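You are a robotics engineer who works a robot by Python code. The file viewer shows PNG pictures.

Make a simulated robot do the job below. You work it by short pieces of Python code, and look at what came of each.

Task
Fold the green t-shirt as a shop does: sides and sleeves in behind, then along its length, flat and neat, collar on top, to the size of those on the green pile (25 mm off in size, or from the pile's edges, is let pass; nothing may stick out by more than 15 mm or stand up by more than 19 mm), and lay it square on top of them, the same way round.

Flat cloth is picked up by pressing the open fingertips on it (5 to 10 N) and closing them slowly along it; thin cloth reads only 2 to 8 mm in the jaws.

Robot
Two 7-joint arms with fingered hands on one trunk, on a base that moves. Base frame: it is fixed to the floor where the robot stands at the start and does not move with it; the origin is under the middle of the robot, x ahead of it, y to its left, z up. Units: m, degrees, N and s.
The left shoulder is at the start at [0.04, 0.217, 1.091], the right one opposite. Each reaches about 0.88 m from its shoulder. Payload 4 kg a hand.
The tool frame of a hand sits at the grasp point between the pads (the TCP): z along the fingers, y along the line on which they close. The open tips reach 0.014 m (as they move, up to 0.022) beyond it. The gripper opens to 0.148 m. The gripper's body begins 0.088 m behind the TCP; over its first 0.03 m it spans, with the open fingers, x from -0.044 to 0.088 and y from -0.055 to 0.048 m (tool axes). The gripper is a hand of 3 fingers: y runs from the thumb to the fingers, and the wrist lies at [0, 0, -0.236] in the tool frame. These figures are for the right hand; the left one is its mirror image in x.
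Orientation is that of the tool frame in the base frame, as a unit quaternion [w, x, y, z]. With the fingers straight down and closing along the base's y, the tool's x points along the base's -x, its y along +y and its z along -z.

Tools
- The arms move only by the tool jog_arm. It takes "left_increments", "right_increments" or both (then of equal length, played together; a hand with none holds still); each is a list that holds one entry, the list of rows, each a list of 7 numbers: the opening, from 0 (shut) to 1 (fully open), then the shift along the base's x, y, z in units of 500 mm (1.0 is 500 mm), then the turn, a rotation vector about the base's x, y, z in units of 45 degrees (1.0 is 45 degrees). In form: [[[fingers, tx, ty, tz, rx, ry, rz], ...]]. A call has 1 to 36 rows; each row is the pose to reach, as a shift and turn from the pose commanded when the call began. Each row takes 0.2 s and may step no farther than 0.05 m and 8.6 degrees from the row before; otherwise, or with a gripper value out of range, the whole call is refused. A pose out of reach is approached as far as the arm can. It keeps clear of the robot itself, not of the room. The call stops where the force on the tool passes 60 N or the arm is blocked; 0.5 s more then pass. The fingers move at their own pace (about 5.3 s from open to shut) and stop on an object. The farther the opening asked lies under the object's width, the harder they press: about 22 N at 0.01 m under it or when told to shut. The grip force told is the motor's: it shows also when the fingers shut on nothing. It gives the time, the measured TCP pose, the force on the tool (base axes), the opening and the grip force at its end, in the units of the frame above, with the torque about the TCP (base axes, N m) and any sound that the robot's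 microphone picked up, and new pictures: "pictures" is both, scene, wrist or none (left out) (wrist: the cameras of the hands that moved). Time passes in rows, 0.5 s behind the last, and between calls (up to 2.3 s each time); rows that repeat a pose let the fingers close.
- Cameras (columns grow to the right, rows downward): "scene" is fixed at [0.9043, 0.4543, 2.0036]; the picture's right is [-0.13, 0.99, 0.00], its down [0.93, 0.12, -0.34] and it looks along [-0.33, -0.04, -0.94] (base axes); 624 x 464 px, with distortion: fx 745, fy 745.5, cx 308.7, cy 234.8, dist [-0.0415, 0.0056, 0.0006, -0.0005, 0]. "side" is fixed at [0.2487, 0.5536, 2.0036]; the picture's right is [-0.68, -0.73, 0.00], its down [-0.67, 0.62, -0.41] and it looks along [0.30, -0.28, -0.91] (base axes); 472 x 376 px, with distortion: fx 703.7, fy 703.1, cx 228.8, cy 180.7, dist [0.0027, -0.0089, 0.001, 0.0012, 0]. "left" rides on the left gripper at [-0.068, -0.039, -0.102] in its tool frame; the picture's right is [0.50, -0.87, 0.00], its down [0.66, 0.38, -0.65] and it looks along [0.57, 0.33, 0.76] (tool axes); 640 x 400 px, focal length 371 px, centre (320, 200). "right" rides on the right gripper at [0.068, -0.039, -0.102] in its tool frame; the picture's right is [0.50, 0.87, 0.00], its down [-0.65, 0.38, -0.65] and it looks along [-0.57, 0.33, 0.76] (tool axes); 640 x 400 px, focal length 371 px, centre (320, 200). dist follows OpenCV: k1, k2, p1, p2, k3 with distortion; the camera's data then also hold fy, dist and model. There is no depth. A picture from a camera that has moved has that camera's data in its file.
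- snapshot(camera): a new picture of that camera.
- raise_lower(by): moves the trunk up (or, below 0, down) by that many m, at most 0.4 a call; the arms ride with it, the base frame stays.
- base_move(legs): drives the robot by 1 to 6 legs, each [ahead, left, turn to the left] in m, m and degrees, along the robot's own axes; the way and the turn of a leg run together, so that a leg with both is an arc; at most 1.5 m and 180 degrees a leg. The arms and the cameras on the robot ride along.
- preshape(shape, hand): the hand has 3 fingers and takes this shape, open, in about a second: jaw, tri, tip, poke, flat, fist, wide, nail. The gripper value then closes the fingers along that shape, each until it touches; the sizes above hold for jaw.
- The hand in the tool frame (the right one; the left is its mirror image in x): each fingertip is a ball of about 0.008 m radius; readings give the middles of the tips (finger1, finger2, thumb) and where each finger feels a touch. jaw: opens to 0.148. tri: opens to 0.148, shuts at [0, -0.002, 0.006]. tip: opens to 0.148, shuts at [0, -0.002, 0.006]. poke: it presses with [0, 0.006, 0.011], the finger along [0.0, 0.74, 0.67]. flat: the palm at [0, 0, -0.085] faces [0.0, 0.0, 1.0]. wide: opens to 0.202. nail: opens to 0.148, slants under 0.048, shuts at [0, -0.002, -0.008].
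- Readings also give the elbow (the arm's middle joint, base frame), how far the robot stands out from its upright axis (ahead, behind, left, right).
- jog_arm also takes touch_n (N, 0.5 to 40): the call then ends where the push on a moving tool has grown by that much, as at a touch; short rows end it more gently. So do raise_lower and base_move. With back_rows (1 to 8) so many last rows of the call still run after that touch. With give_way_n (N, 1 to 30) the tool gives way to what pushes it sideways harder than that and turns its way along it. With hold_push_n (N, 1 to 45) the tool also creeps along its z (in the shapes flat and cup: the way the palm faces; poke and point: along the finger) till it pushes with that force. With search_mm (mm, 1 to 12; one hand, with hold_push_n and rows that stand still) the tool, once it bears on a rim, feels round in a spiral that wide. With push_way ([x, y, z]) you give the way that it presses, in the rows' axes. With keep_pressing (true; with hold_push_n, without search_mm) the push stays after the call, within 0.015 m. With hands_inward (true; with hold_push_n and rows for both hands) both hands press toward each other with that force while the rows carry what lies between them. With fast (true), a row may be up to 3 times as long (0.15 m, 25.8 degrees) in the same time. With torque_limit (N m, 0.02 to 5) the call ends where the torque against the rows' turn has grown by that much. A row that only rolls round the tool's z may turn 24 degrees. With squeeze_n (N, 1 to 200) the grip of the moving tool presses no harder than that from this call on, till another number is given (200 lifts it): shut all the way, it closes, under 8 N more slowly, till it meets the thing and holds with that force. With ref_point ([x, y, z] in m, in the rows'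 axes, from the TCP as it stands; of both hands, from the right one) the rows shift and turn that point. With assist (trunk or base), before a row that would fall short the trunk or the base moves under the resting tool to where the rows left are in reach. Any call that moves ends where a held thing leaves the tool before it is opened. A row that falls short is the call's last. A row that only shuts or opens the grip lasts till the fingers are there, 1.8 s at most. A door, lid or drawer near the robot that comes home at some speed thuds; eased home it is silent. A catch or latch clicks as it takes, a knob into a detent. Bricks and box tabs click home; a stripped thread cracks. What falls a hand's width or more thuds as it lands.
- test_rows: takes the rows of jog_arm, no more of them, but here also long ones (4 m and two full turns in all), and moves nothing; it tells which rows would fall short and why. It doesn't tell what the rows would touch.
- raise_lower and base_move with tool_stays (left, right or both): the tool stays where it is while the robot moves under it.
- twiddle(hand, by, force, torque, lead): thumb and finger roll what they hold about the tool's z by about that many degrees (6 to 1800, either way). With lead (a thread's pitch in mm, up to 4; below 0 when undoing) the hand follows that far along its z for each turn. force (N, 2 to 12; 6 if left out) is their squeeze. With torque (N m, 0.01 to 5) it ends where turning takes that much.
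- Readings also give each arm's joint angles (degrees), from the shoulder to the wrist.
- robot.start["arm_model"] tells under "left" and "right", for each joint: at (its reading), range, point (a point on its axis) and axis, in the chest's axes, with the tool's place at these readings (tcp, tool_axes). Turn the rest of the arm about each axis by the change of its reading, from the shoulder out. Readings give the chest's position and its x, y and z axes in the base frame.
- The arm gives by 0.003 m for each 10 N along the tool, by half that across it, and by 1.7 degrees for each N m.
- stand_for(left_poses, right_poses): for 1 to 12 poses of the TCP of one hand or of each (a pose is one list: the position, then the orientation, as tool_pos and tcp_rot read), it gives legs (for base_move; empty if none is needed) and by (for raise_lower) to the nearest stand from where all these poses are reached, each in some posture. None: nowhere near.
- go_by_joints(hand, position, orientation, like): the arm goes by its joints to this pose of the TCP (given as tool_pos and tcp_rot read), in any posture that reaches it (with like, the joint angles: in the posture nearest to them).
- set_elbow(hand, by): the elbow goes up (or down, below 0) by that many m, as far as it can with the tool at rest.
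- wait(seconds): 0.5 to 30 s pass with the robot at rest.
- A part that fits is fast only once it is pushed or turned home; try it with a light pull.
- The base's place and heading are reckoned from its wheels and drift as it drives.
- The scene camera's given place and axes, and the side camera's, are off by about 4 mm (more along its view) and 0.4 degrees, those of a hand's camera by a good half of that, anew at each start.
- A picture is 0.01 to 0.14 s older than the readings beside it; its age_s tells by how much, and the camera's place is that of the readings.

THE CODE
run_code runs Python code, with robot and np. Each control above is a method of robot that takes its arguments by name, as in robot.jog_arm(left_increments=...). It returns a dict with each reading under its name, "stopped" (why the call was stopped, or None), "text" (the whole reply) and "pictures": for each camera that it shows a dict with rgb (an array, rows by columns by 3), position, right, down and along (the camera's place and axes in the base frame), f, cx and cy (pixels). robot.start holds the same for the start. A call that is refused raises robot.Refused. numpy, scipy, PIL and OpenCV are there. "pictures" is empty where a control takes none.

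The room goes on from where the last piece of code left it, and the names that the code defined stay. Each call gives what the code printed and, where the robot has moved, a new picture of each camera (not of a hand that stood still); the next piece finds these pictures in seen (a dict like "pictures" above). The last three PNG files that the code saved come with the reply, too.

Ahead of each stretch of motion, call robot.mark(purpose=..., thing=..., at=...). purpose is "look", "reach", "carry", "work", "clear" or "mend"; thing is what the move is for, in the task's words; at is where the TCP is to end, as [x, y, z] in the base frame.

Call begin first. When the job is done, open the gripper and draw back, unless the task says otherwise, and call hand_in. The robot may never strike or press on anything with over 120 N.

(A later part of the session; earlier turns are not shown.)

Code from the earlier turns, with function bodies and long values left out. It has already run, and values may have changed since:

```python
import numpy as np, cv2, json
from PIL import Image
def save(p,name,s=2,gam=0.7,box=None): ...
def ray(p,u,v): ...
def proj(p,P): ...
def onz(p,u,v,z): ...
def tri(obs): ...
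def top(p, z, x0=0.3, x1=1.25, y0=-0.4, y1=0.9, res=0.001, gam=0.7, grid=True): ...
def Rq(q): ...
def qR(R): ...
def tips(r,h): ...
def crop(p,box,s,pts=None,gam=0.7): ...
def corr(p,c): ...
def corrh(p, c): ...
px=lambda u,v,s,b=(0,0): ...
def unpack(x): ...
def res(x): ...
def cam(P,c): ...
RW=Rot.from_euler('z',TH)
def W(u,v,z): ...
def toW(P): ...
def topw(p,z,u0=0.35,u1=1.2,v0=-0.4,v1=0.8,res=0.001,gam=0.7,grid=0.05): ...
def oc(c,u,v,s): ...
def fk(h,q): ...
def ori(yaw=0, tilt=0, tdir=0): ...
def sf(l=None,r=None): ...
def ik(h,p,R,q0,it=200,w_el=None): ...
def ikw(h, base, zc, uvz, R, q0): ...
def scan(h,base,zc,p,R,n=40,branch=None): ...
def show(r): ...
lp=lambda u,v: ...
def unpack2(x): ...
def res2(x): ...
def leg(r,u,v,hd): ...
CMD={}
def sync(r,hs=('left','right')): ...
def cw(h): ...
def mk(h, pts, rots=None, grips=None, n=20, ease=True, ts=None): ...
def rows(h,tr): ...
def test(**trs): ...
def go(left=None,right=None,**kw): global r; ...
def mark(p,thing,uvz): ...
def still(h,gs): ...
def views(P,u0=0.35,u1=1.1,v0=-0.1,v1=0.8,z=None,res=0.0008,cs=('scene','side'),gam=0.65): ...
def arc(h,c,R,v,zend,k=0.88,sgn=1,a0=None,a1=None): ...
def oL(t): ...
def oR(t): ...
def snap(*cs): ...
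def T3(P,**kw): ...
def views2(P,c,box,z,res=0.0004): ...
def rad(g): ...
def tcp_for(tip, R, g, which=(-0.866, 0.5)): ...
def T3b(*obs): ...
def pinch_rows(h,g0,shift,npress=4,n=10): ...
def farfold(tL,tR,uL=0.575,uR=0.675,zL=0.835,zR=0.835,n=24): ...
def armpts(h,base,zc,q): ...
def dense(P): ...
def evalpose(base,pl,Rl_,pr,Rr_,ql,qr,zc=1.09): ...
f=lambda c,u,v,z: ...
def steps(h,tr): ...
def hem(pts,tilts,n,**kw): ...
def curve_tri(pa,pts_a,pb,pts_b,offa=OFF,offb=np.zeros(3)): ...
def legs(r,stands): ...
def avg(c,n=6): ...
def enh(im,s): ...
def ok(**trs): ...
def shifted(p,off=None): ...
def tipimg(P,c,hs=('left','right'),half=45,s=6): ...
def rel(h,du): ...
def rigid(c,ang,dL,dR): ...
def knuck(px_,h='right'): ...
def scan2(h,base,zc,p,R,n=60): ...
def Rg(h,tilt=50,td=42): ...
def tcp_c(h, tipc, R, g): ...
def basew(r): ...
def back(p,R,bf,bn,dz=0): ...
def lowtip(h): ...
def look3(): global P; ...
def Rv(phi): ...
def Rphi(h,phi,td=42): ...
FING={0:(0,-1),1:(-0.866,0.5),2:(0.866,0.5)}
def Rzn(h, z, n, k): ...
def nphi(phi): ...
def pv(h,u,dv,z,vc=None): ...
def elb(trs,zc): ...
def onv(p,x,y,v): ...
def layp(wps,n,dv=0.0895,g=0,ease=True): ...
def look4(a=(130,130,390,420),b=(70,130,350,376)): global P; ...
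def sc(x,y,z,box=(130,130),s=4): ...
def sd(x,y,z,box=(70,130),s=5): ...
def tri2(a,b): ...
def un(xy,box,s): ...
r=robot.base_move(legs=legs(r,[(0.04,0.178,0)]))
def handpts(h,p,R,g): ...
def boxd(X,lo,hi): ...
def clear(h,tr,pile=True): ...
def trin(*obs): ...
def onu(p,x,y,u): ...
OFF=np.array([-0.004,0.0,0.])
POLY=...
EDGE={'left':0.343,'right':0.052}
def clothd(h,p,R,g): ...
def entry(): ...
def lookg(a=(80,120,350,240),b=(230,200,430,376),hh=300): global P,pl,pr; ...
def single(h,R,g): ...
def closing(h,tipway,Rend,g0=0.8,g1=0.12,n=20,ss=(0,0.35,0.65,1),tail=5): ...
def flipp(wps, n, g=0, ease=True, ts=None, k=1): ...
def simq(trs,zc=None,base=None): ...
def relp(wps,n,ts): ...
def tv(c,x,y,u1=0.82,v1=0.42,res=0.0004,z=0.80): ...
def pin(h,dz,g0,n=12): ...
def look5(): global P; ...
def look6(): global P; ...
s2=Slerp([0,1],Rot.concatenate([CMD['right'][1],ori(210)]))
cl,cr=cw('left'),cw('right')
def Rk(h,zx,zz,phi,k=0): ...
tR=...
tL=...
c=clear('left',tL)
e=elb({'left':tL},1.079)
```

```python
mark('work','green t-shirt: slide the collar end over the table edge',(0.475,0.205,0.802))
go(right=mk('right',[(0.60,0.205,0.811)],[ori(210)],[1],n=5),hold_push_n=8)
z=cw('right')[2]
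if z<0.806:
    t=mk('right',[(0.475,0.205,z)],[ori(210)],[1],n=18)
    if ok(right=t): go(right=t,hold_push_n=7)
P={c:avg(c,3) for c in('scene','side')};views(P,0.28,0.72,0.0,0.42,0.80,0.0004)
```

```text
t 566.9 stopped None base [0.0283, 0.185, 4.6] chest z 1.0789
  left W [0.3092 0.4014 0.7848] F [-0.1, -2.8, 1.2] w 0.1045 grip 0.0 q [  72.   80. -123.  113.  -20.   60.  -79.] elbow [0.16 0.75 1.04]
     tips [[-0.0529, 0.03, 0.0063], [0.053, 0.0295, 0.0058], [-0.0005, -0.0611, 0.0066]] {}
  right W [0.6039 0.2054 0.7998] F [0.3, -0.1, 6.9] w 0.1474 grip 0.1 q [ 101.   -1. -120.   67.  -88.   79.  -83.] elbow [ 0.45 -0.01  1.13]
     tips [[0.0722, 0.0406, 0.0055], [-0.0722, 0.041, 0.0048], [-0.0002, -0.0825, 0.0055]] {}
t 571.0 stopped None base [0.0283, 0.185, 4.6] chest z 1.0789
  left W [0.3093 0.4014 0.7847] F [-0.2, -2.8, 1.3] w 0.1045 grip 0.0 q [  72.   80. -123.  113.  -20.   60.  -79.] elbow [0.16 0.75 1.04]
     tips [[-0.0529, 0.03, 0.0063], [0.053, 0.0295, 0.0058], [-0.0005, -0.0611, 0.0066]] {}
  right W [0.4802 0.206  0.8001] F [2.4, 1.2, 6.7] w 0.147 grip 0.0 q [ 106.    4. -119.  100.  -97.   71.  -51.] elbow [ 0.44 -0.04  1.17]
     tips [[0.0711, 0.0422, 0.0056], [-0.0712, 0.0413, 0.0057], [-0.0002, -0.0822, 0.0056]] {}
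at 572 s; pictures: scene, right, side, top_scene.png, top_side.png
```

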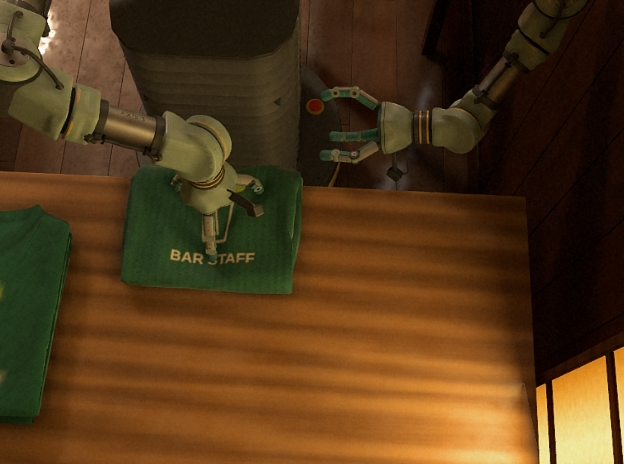

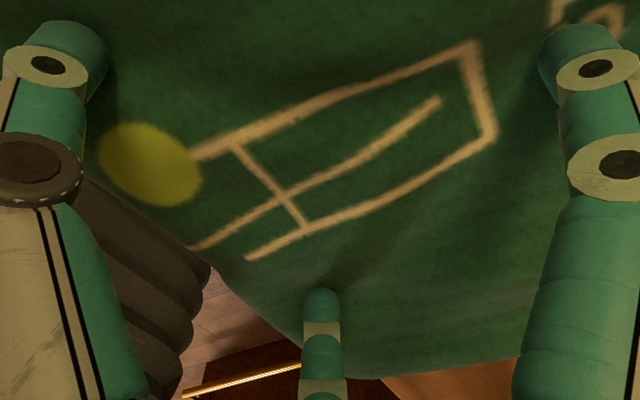

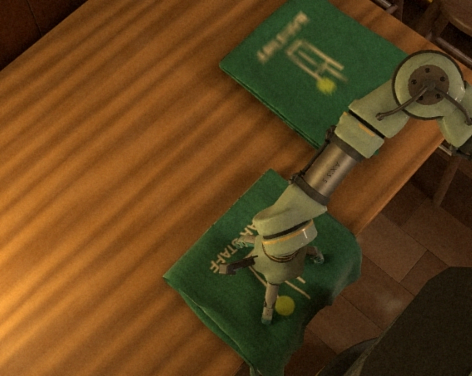

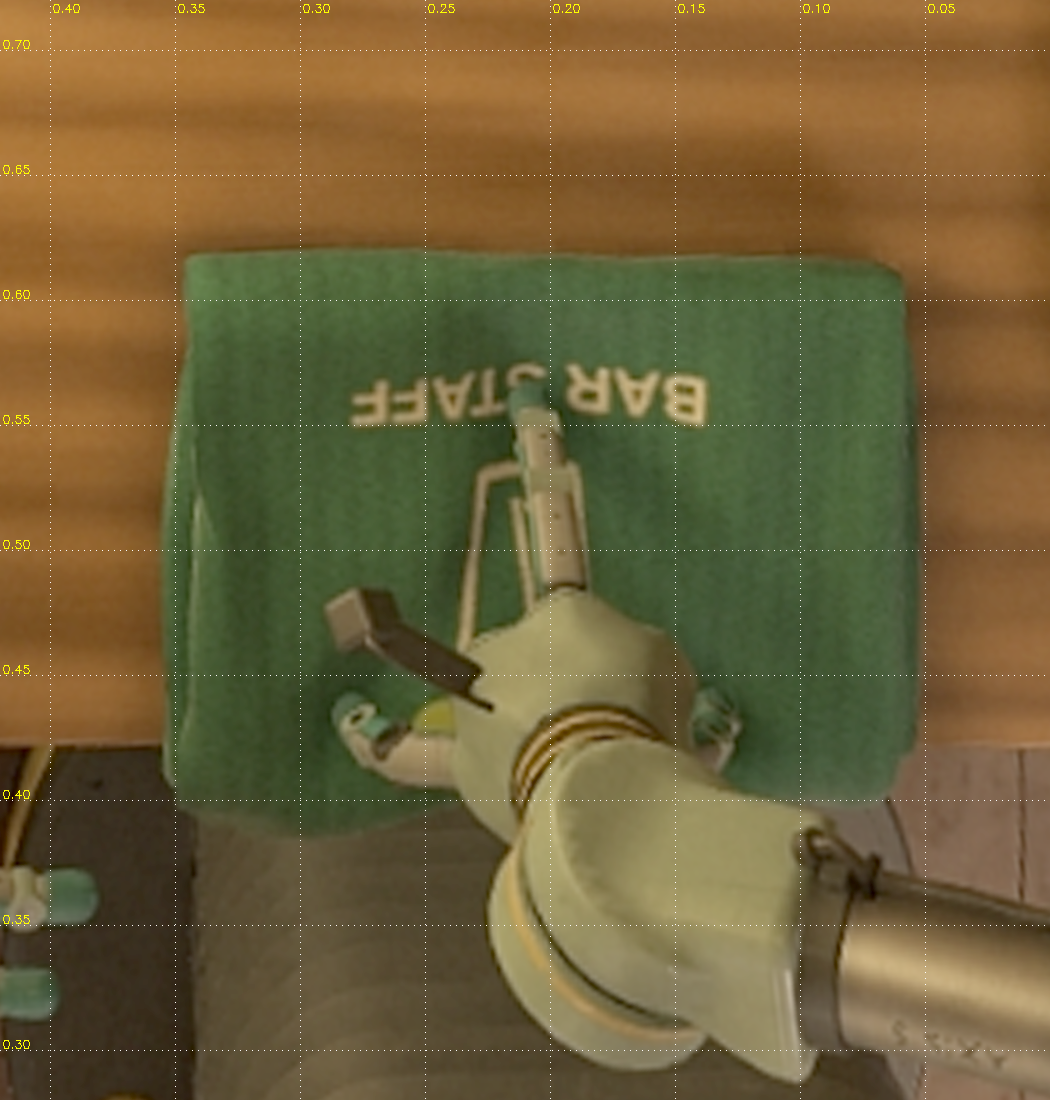

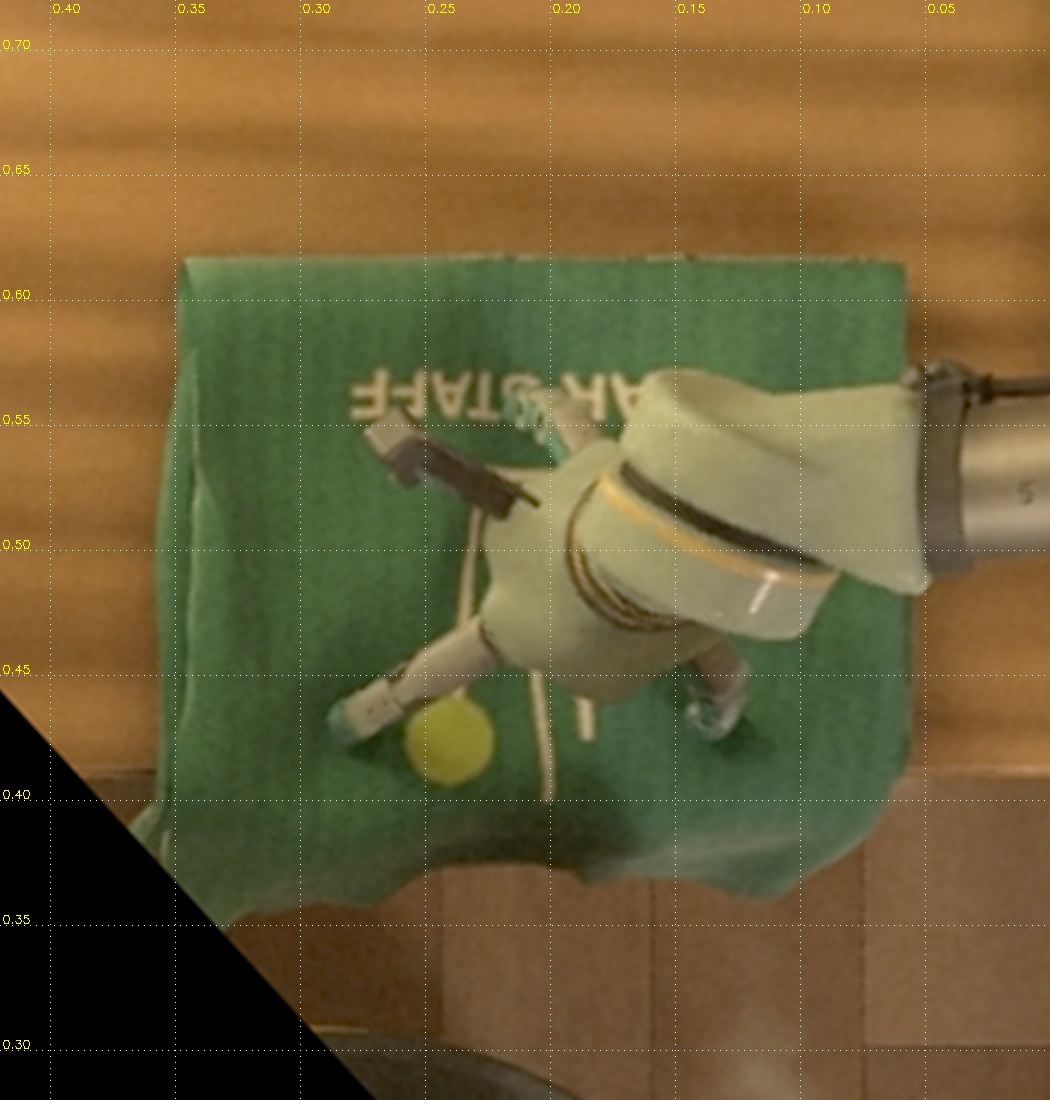

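```python
sync(r,['right'])
tL=mk('left',[(0.322,0.412,0.735),(0.372,0.42,0.712)],[Rk('left',0.05,-0.1,-80),Rk('left',0.15,-0.02,-68)],[0.75,0.75],n=12,ts=np.array([0,0.5,1]))
c=clear('left',tL);e=elb({'left':tL},1.079);print(c,e)
mark('reach','green t-shirt: left side of the collar end',(0.375,0.305,0.72))
if c[0]>0.008 and e[0]<0.762 and ok(left=tL):
    go(left=tL)
    P=snap('scene','side','left');pl=shifted(P['left'])
    Image.fromarray(crop(P['left'],(0,0,640,400),2,gam=0.45)).save('hands.png')
```

```text
(0.0174, 11, 'body') (np.float64(0.75), array([  58.,   64., -125.,   87.,    1.,   80.,  -73.]))
t 574.8 stopped None base [0.0283, 0.185, 4.6] chest z 1.0796
  left W [0.3751 0.4218 0.7113] F [-0.6, -3.4, 1.6] w 0.1104 grip 0.1 q [  55.   65. -120.   86.   -2.   80.  -70.] elbow [0.22 0.71 0.97]
     tips [[-0.0541, 0.0313, 0.0061], [0.0532, 0.0317, 0.0054], [-0.0002, -0.0633, 0.0055]] {}
  right W [0.48   0.206  0.8001] F [2.3, 0.7, 7.1] w 0.147 grip 0.2 q [ 106.    4. -119.  100.  -97.   71.  -51.] elbow [ 0.44 -0.04  1.17]
     tips [[0.0711, 0.0422, 0.0056], [-0.0712, 0.0413, 0.0057], [-0.0002, -0.0822, 0.0056]] {}
at 575 s; pictures: scene, left, side, hands.png
```

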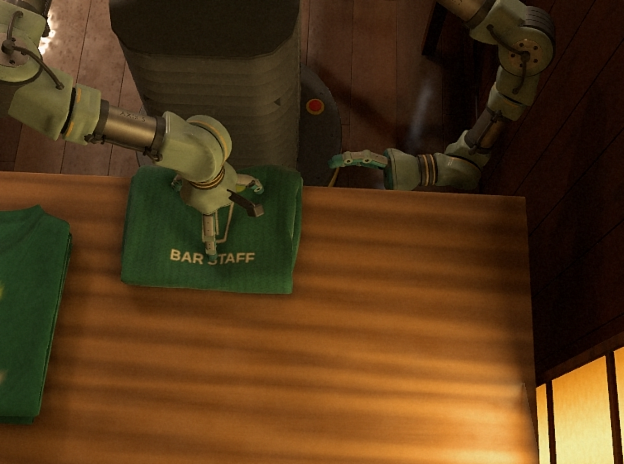

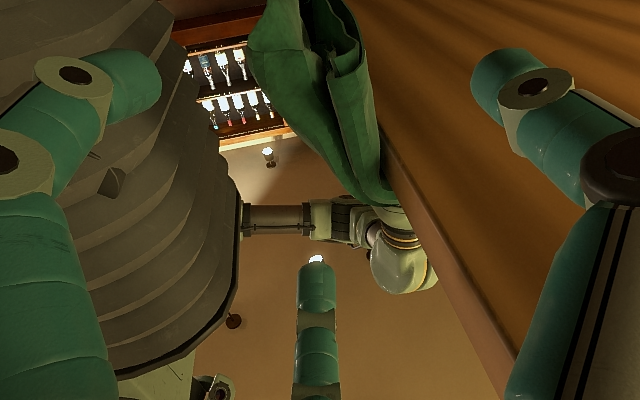

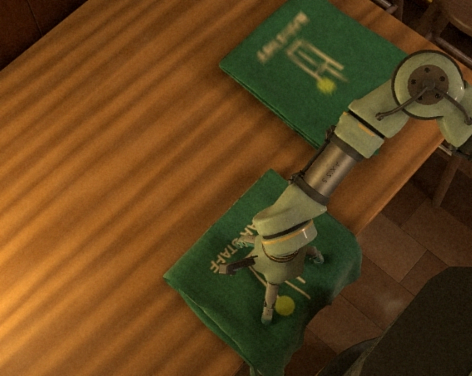

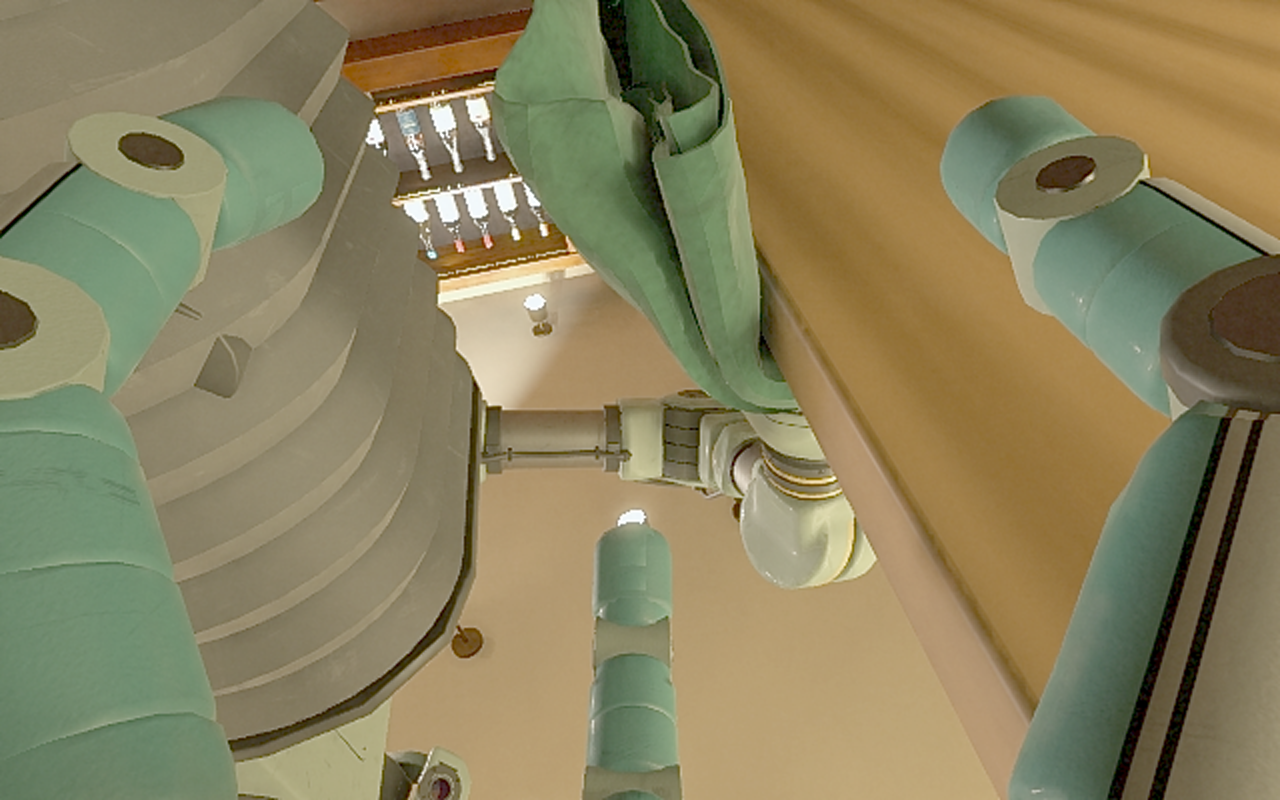

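```python
for n,xy in dict(hem_corner=(675,152),hem_c2=(722,125),hem_in=(745,190),hem_in_top=(760,320),hem_out=(655,155),sh=(607,100),sh_out=(495,98),ch_out=(520,185),ch_out2=(600,275),ch_out3=(690,375),top=(760,410),far=(720,65),far2=(700,10),far_out=(535,0)).items(): print(n,[onv(pl,xy[0]/2,xy[1]/2,v).round(3)[[0,2]].tolist() for v in(0.357,0.345,0.32,0.30)])
print('lower edge',onu(pl,1030/2,712/2,0.414),onu(pl,790/2,305/2,0.414),'upper',onu(pl,1010/2,798/2,0.414))
print((np.array([toW(t) for t in tips(r,'left')])+OFF).round(4).tolist())
print(sd(238,375,0.70,(0,0),1),sd(238,375,0.72,(0,0),1))
```

```text
hem_corner [[0.389, 0.703], [0.391, 0.708], [0.394, 0.718], [0.397, 0.726]]
hem_c2 [[0.401, 0.699], [0.403, 0.704], [0.409, 0.713], [0.413, 0.721]]
hem_in [[0.406, 0.716], [0.408, 0.722], [0.414, 0.734], [0.419, 0.743]]
hem_in_top [[0.408, 0.755], [0.411, 0.764], [0.417, 0.781], [0.422, 0.796]]
hem_out [[0.385, 0.703], [0.386, 0.708], [0.389, 0.718], [0.391, 0.726]]
sh [[0.376, 0.689], [0.376, 0.693], [0.378, 0.701], [0.379, 0.707]]
sh_out [[0.352, 0.684], [0.351, 0.688], [0.348, 0.695], [0.347, 0.7]]
ch_out [[0.352, 0.704], [0.351, 0.709], [0.349, 0.719], [0.348, 0.727]]
ch_out2 [[0.367, 0.732], [0.367, 0.739], [0.367, 0.753], [0.367, 0.764]]
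ch_out3 [[0.387, 0.77], [0.388, 0.779], [0.391, 0.799], [0.394, 0.815]]
top [[0.407, 0.789], [0.41, 0.799], [0.416, 0.822], [0.421, 0.84]]
far [[0.401, 0.686], [0.404, 0.69], [0.409, 0.697], [0.413, 0.703]]
far2 [[0.398, 0.674], [0.4, 0.677], [0.405, 0.683], [0.409, 0.687]]
far_out [[0.364, 0.667], [0.364, 0.669], [0.364, 0.674], [0.364, 0.677]]
lower edge [0.414  0.4806 0.7433] [0.414  0.3662 0.746 ] upper [0.414  0.4831 0.766 ]
[[0.3229, 0.4093, 0.673], [0.363, 0.4142, 0.7725], [0.4297, 0.4251, 0.687]]
[0.4131 0.3698 0.7   ] [0.4113 0.3723 0.72  ]
at 575 s; pictures: none, as the robot has not moved
```

```python
TT=0.04
POLY['left']=np.array([(0.414,0.783),(0.411,0.76),(0.409,0.72),(0.403,0.698),(0.38,0.67),(0.351,0.68),(0.351,0.709),(0.367,0.745),(0.388,0.785),(0.414,0.806)]);EDGE['left']=0.358
Re=Rk('left',0.2,0.0,-80)
tL=mk('left',[(0.372,0.395,0.733),(0.372,0.297,0.735)],[Re,Re],[0.75,0.75],n=16,ts=np.array([0,0.3,1]))
c=clear('left',tL);print(c,min(clothd('left',*t) for t in tL[:-3]),handpts('left',*tL[-1])[0][[8,17,26]].round(3))
if c[0]>0.004 and ok(left=tL):
    go(left=tL)
    P=snap('scene','side','left');pl=shifted(P['left'])
    Image.fromarray(crop(P['left'],(0,0,640,400),2,gam=0.45)).save('hands.png')
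```

```text
(0.0075, 13, 'thumb') (0.0051, 0) [[0.434 0.303 0.724]
 [0.333 0.283 0.686]
 [0.352 0.287 0.795]]
t 578.5 stopped None base [0.0283, 0.185, 4.6] chest z 1.079
  left W [0.3753 0.2983 0.7348] F [-0.3, -2.5, 1.3] w 0.1104 grip 0.1 q [  52.   60. -112.  106.   16.   51.  -82.] elbow [0.24 0.7  0.94]
     tips [[-0.0541, 0.0313, 0.0061], [0.0532, 0.0317, 0.0054], [-0.0002, -0.0633, 0.0055]] {}
  right W [0.4798 0.2062 0.8001] F [2.1, 1.1, 7.4] w 0.1474 grip 0.1 q [ 106.    4. -119.  100.  -97.   71.  -51.] elbow [ 0.44 -0.04  1.17]
     tips [[0.0711, 0.0422, 0.0056], [-0.0712, 0.0413, 0.0057], [0.0002, -0.0813, 0.0064]] {}
at 579 s; pictures: scene, left, side, hands.png
```

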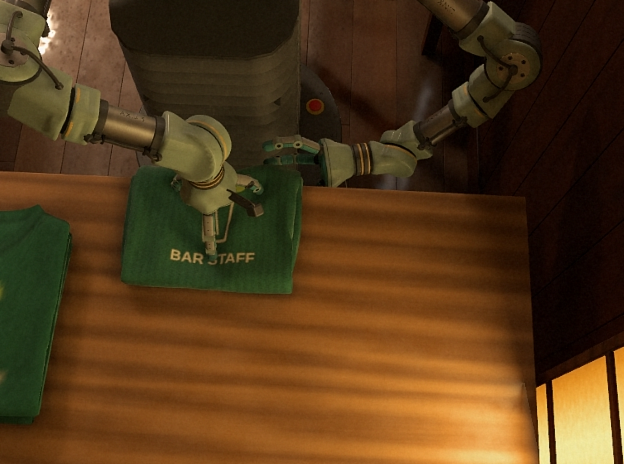

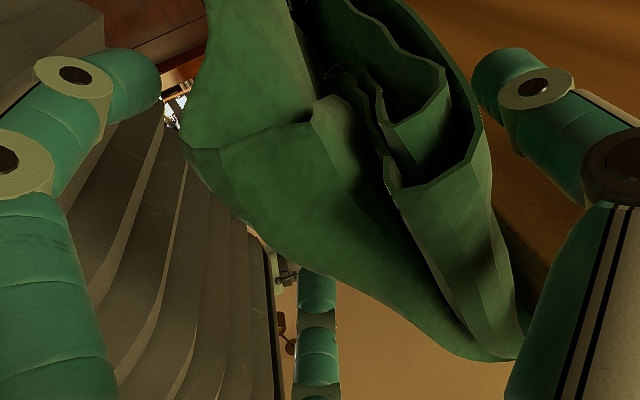

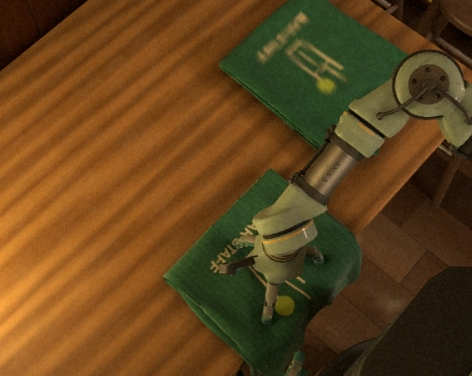

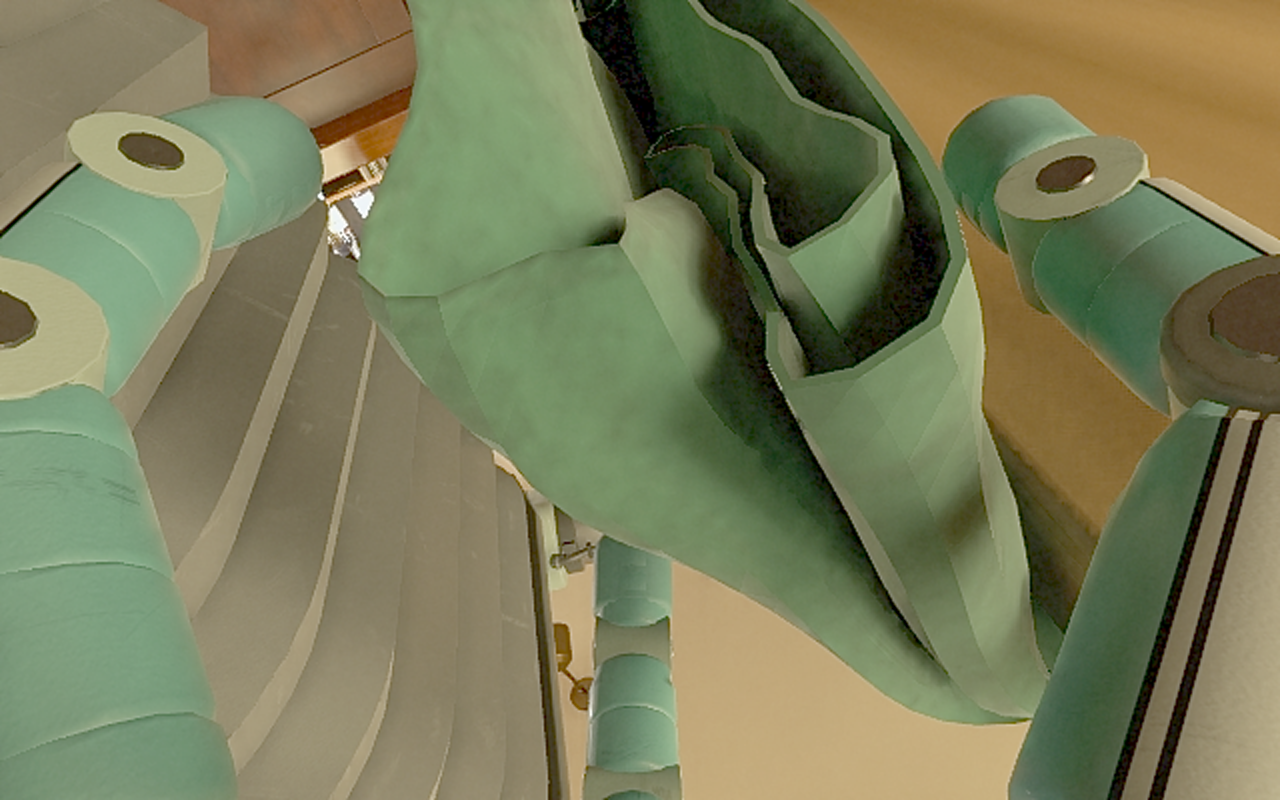

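```python
def single(h,R,g,k=0):
    f=np.array([*FING[k],0.])*([1,1,1] if h=='left' else [-1,1,1])
    return (RW.inv()*R).apply(f*(0.008+0.074*g)+[0,0,0.006])
tL=closing('left',[(0.409,0.304,0.726),(0.388,0.305,0.732),(0.373,0.305,0.743)],Rk('left',0.15,-0.1,-46),g0=0.75,n=19)
c=clear('left',tL);print(c)
for i in range(1,19,3):
    X=handpts('left',*tL[i])[0];print('  ',i,round(tL[i][2],2),tL[i][0].round(3),X[[8,17,26]][:,[0,2]].round(3).tolist())
if c[0]>0.004 and ok(left=tL):
    go(left=tL)
    P=snap('scene','side','left');pl=shifted(P['left'])
    Image.fromarray(crop(P['left'],(0,0,640,400),2,gam=0.45)).save('hands.png')
```

```text
(0.0067, 4, 'thumb')
   1 0.68 [0.37  0.298 0.738] [[0.427, 0.724], [0.331, 0.696], [0.355, 0.794]]
   4 0.58 [0.367 0.3   0.742] [[0.415, 0.725], [0.33, 0.708], [0.358, 0.792]]
   7 0.48 [0.363 0.302 0.745] [[0.404, 0.727], [0.329, 0.719], [0.361, 0.789]]
   10 0.39 [0.36  0.304 0.749] [[0.392, 0.73], [0.33, 0.73], [0.361, 0.785]]
   13 0.29 [0.359 0.306 0.751] [[0.384, 0.734], [0.334, 0.739], [0.363, 0.78]]
   16 0.19 [0.359 0.307 0.754] [[0.377, 0.739], [0.34, 0.746], [0.364, 0.775]]
t 584.3 stopped None base [0.0283, 0.185, 4.6] chest z 1.0788
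  left W [0.3641 0.3094 0.7545] F [0.5, -2.6, 1.1] w 0.0191 grip 22.1 q [  66.   63. -126.  113.   19.   46.  -47.] elbow [0.25 0.71 0.99]
     tips [[-0.0056, 0.0058, 0.0011], [0.0052, 0.0054, 0.0009], [0.0005, -0.0153, 0.0038]] {}
  right W [0.4798 0.206  0.8   ] F [2.0, 0.7, 6.7] w 0.147 grip 0.1 q [ 106.    4. -119.  100.  -97.   71.  -51.] elbow [ 0.44 -0.04  1.17]
     tips [[0.0711, 0.0422, 0.0056], [-0.0712, 0.0413, 0.0057], [0.0003, -0.0814, 0.0053]] {}
at 585 s; pictures: scene, left, side, hands.png
```

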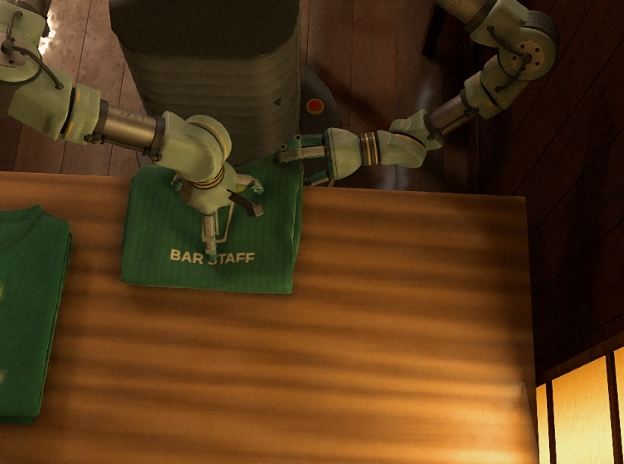

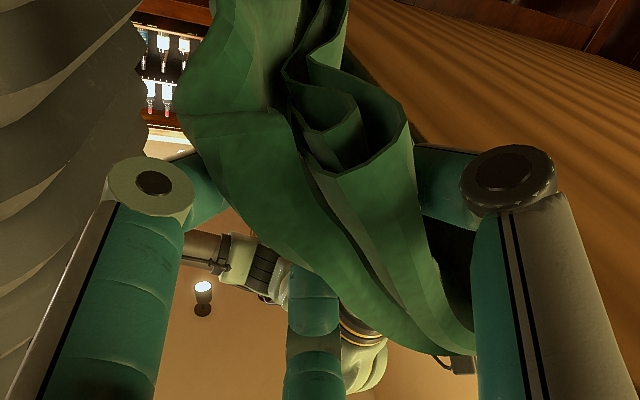

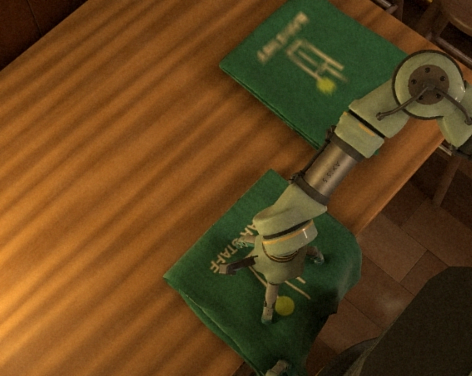

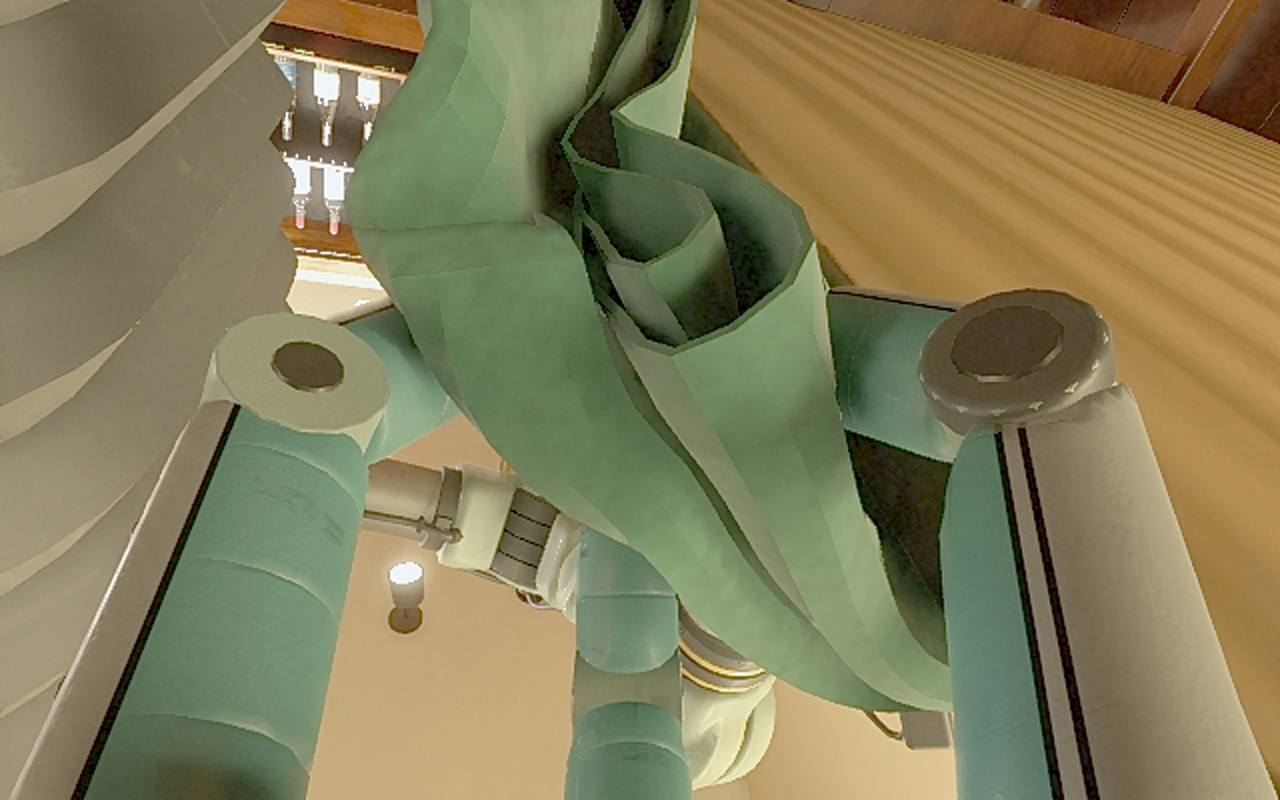

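```python
sync(r,['right'])
print(np.degrees((Rk('right',0,-30,-210)*CMD['right'][1].inv()).magnitude()), 'n-based check only')
R1=ori(205,22,90);R2=ori(185,52,90)
print([round(np.degrees((Rk('right',0,-0.78,p)*R2.inv()).magnitude())) for p in(-215,-200,-185,-170)])
tR=mk('right',[(0.474,0.205,0.838),(0.42,0.115,0.885),(0.335,0.01,0.865),(0.303,-0.012,0.80),(0.325,-0.015,0.735),(0.368,-0.015,0.715)],[CMD['right'][1],R1,R2,Rk('right',-0.03,-0.25,-128),Rk('right',0.05,-0.1,-88),Rk('right',0.18,-0.02,-76)],[1,0.9,0.8,0.75,0.75,0.75],n=34,ease=False,ts=np.array([0,3,9,16,24,30,34])/34)
simq({'right':tR});c=clear('right',tR[3:]);print(c,steps('right',tR),np.degrees((tR[-1][1]*CMD['right'][1].inv()).magnitude()),ok(right=tR))
```

```text
56.76777645816166 n-based check only
[37, 20, 1, 18]
right min [  56.    5. -123.   95.  -96.   44.  -90.] max [ 111.   83. -111.  139.    7.   74.  -46.] end [  56.   63. -121.   95.    7.   68.  -79.] err 0.0002 elbow v [-0.396 -0.042]
(0.0167, 27, 'thumb') (np.float64(0.0239), np.float64(7.72)) 154.4081897423017 True
at 587 s; pictures: scene, side
```

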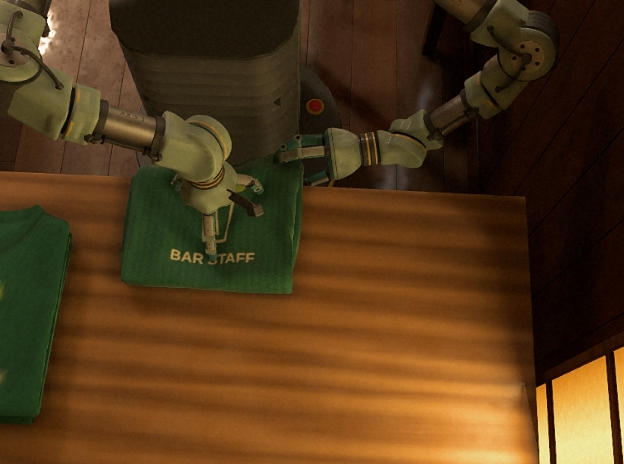

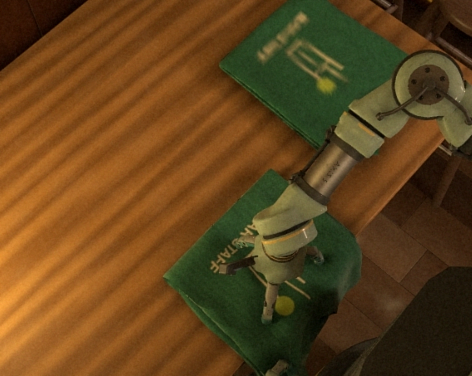

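```python
mark('reach','green t-shirt: right side of the collar end',(0.365,0.10,0.75))
if ok(right=tR):
    go(right=tR);sync(r,['right'])
    P=snap('scene','side','right');pr=shifted(P['right'])
    Image.fromarray(crop(P['right'],(0,0,640,400),2,gam=0.45)).save('hands.png')
    Image.fromarray(crop(P['side'],(230,200,430,376),6,gam=0.5)).save('b.png')
```

```text
t 595.4 stopped None base [0.0283, 0.185, 4.6] chest z 1.0792
  left W [0.3639 0.3086 0.7546] F [-0.2, -2.3, 1.4] w 0.0191 grip 22.0 q [  66.   63. -126.  113.   19.   46.  -47.] elbow [0.25 0.71 0.99]
     tips [[-0.0056, 0.0058, 0.0011], [0.0052, 0.0054, 0.0009], [0.0005, -0.0153, 0.0038]] {}
  right W [ 0.3702 -0.017   0.7125] F [-2.3, -1.5, 0.6] w 0.1111 grip 0.1 q [  55.   63. -120.   95.    6.   69.  -80.] elbow [ 0.23 -0.35  0.96]
     tips [[0.0558, 0.0322, 0.0069], [-0.0539, 0.0321, 0.006], [-0.0002, -0.0639, 0.0062]] {}
at 595 s; pictures: scene, right, side, hands.png, b.png
```

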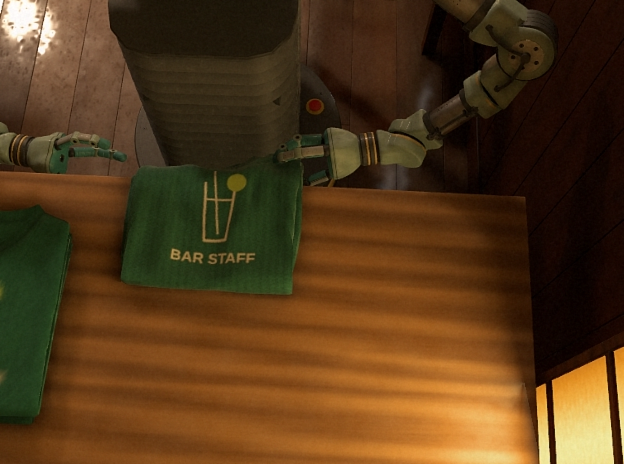

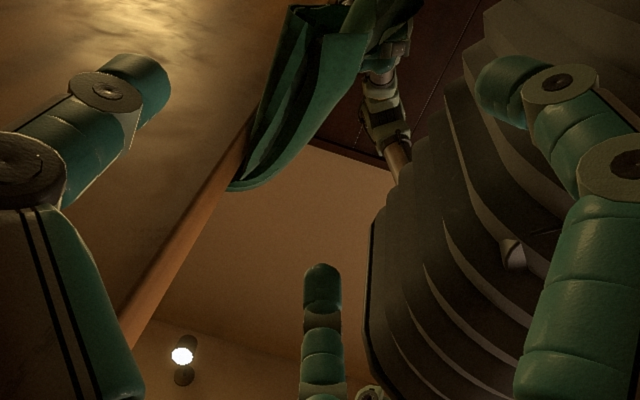

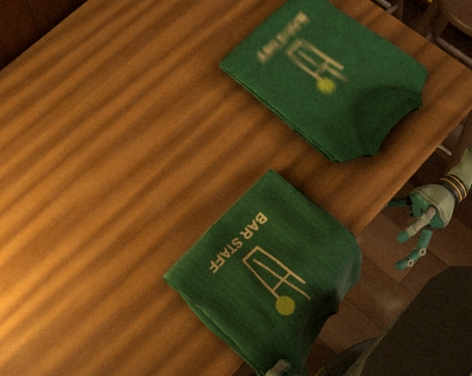

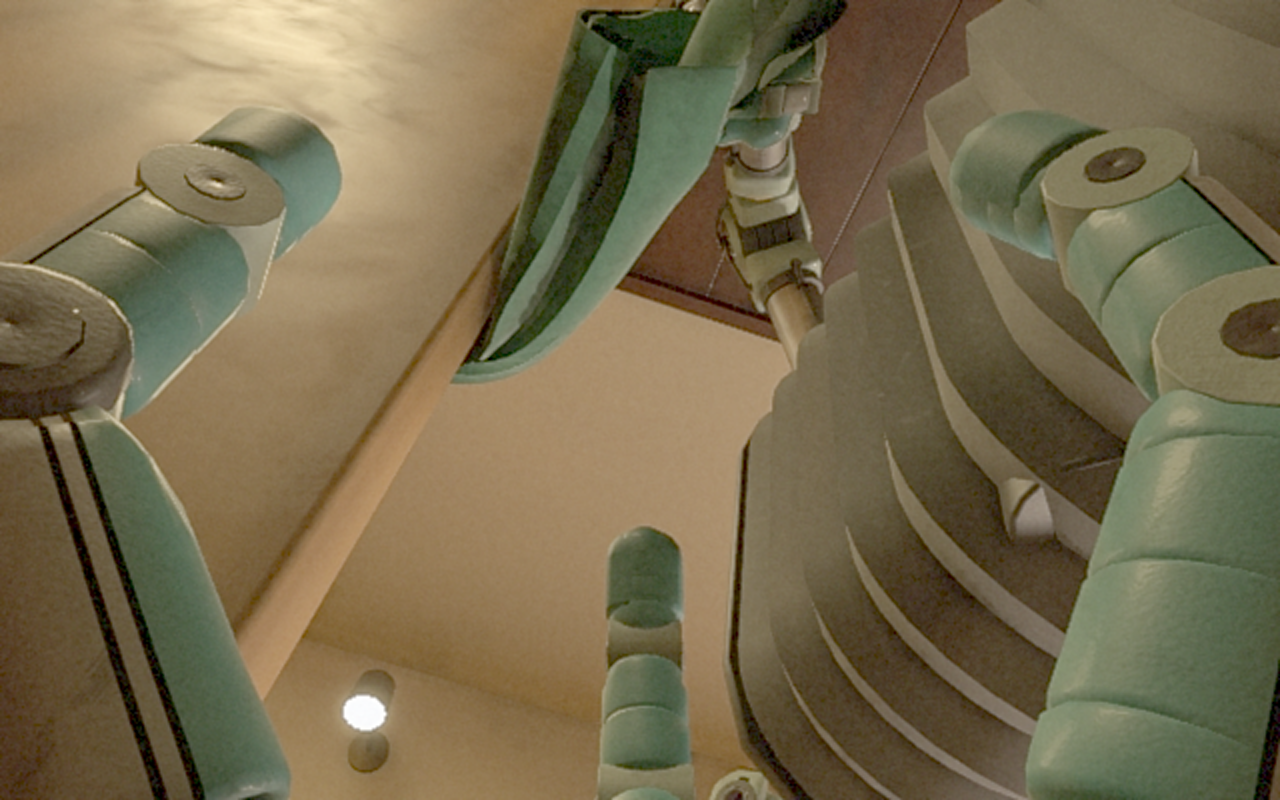

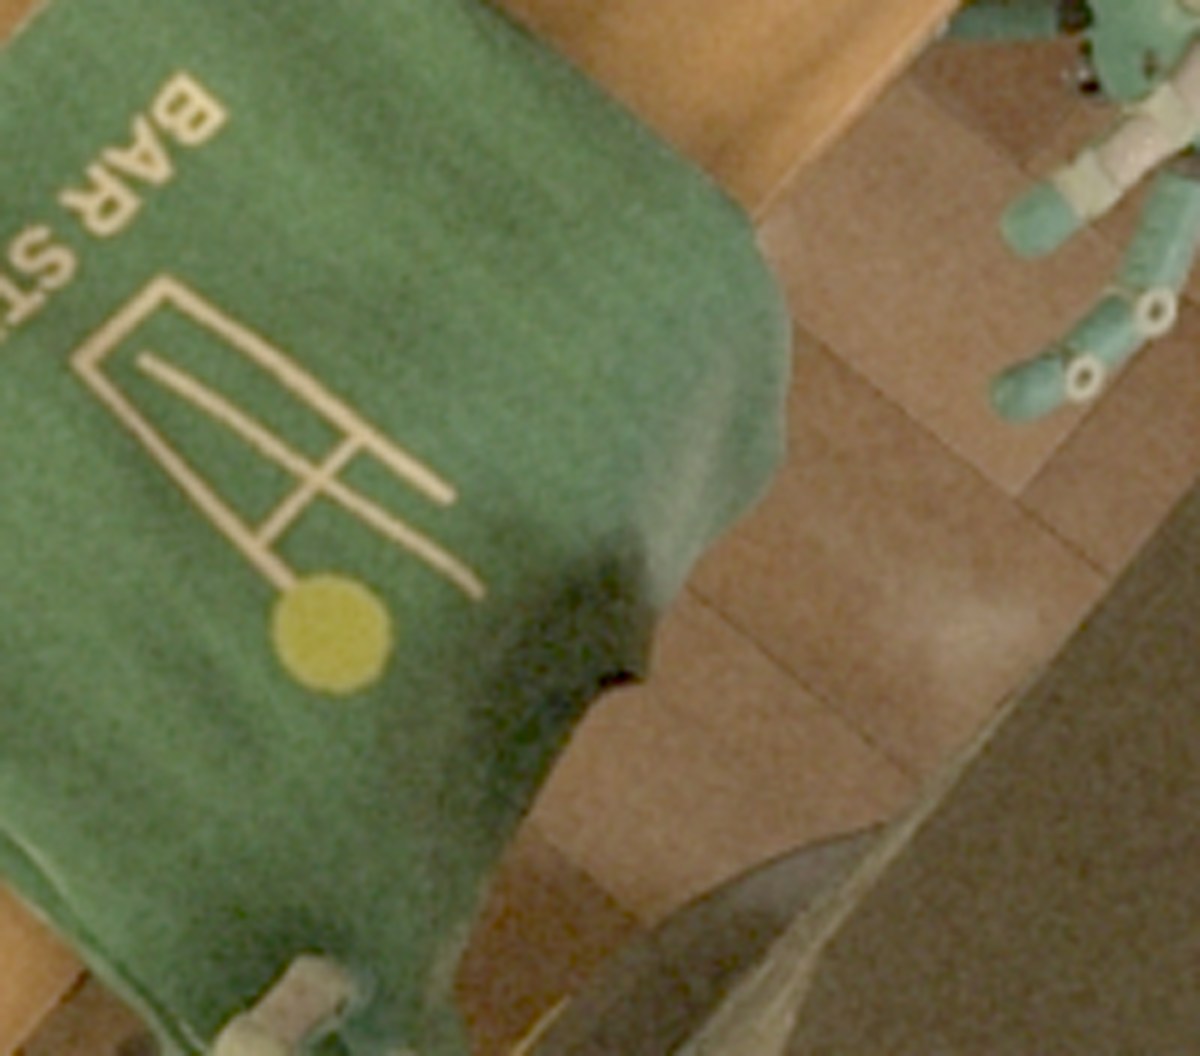

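```python
show(r)
P=snap('scene','side','right');pr=shifted(P['right'])
for n,xy in dict(hem_corner=(580,12),hem_c2=(620,50),hem_in=(535,150),hem_in_top=(500,290),sh=(648,70),sh_out=(738,68),ch_out=(700,175),ch_out2=(620,285),ch_out3=(540,360),top=(455,380),hem_far=(700,10),far_out=(845,10)).items(): print(n,[onv(pr,xy[0]/2,xy[1]/2,v).round(3)[[0,2]].tolist() for v in(0.052,0.065,0.08,0.10)])
B=((230,200),6)
print('shoulder',trin((pr,(738/2,68/2)),(cam(P,'side'),un((783,470),*B))))
print('edge pts',[sd(x,y,z,*B) for x,y,z in[(757,230,0.79),(788,320,0.76),(788,320,0.73),(783,470,0.69)]])
print((np.array([toW(t) for t in tips(r,'right')])+OFF).round(4).tolist())
Image.fromarray(crop(P['right'],(180,0,460,220),5,gam=0.4)).save('hands.png')
```

```text
t 595.4 stopped None base [0.0283, 0.185, 4.6] chest z 1.0792
  left W [0.3639 0.3086 0.7546] F [-0.2, -2.3, 1.4] w 0.0191 grip 22.0 q [  66.   63. -126.  113.   19.   46.  -47.] elbow [0.25 0.71 0.99]
     tips [[-0.0056, 0.0058, 0.0011], [0.0052, 0.0054, 0.0009], [0.0005, -0.0153, 0.0038]] {}
  right W [ 0.3702 -0.017   0.7125] F [-2.3, -1.5, 0.6] w 0.1111 grip 0.1 q [  55.   63. -120.   95.    6.   69.  -80.] elbow [ 0.23 -0.35  0.96]
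     tips [[0.0558, 0.0322, 0.0069], [-0.0539, 0.0321, 0.006], [-0.0002, -0.0639, 0.0062]] {}
hem_corner [[0.4, 0.679], [0.403, 0.682], [0.405, 0.686], [0.409, 0.69]]
hem_c2 [[0.39, 0.684], [0.391, 0.687], [0.393, 0.691], [0.395, 0.696]]
hem_in [[0.404, 0.712], [0.407, 0.717], [0.409, 0.724], [0.413, 0.732]]
hem_in_top [[0.406, 0.753], [0.409, 0.762], [0.412, 0.772], [0.416, 0.785]]
sh [[0.383, 0.686], [0.384, 0.689], [0.385, 0.693], [0.386, 0.699]]
sh_out [[0.364, 0.679], [0.364, 0.682], [0.363, 0.686], [0.363, 0.69]]
ch_out [[0.364, 0.704], [0.364, 0.709], [0.363, 0.715], [0.363, 0.722]]
ch_out2 [[0.375, 0.74], [0.375, 0.747], [0.375, 0.756], [0.376, 0.768]]
ch_out3 [[0.391, 0.772], [0.392, 0.782], [0.394, 0.794], [0.396, 0.809]]
top [[0.414, 0.79], [0.418, 0.801], [0.421, 0.814], [0.426, 0.832]]
hem_far [[0.376, 0.671], [0.376, 0.673], [0.377, 0.676], [0.377, 0.68]]
far_out [[0.348, 0.662], [0.346, 0.664], [0.344, 0.666], [0.341, 0.668]]
shoulder (array([0.3634, 0.0729, 0.6839]), np.float64(0.0001))
edge pts [array([0.4101, 0.0556, 0.79  ]), array([0.3877, 0.0605, 0.76  ]), array([0.39  , 0.0492, 0.73  ]), array([0.363, 0.075, 0.69 ])]
[[0.3231, -0.0035, 0.666], [0.3494, -0.0072, 0.7724], [0.4284, -0.0212, 0.6972]]
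at 595 s; pictures: hands.png
```

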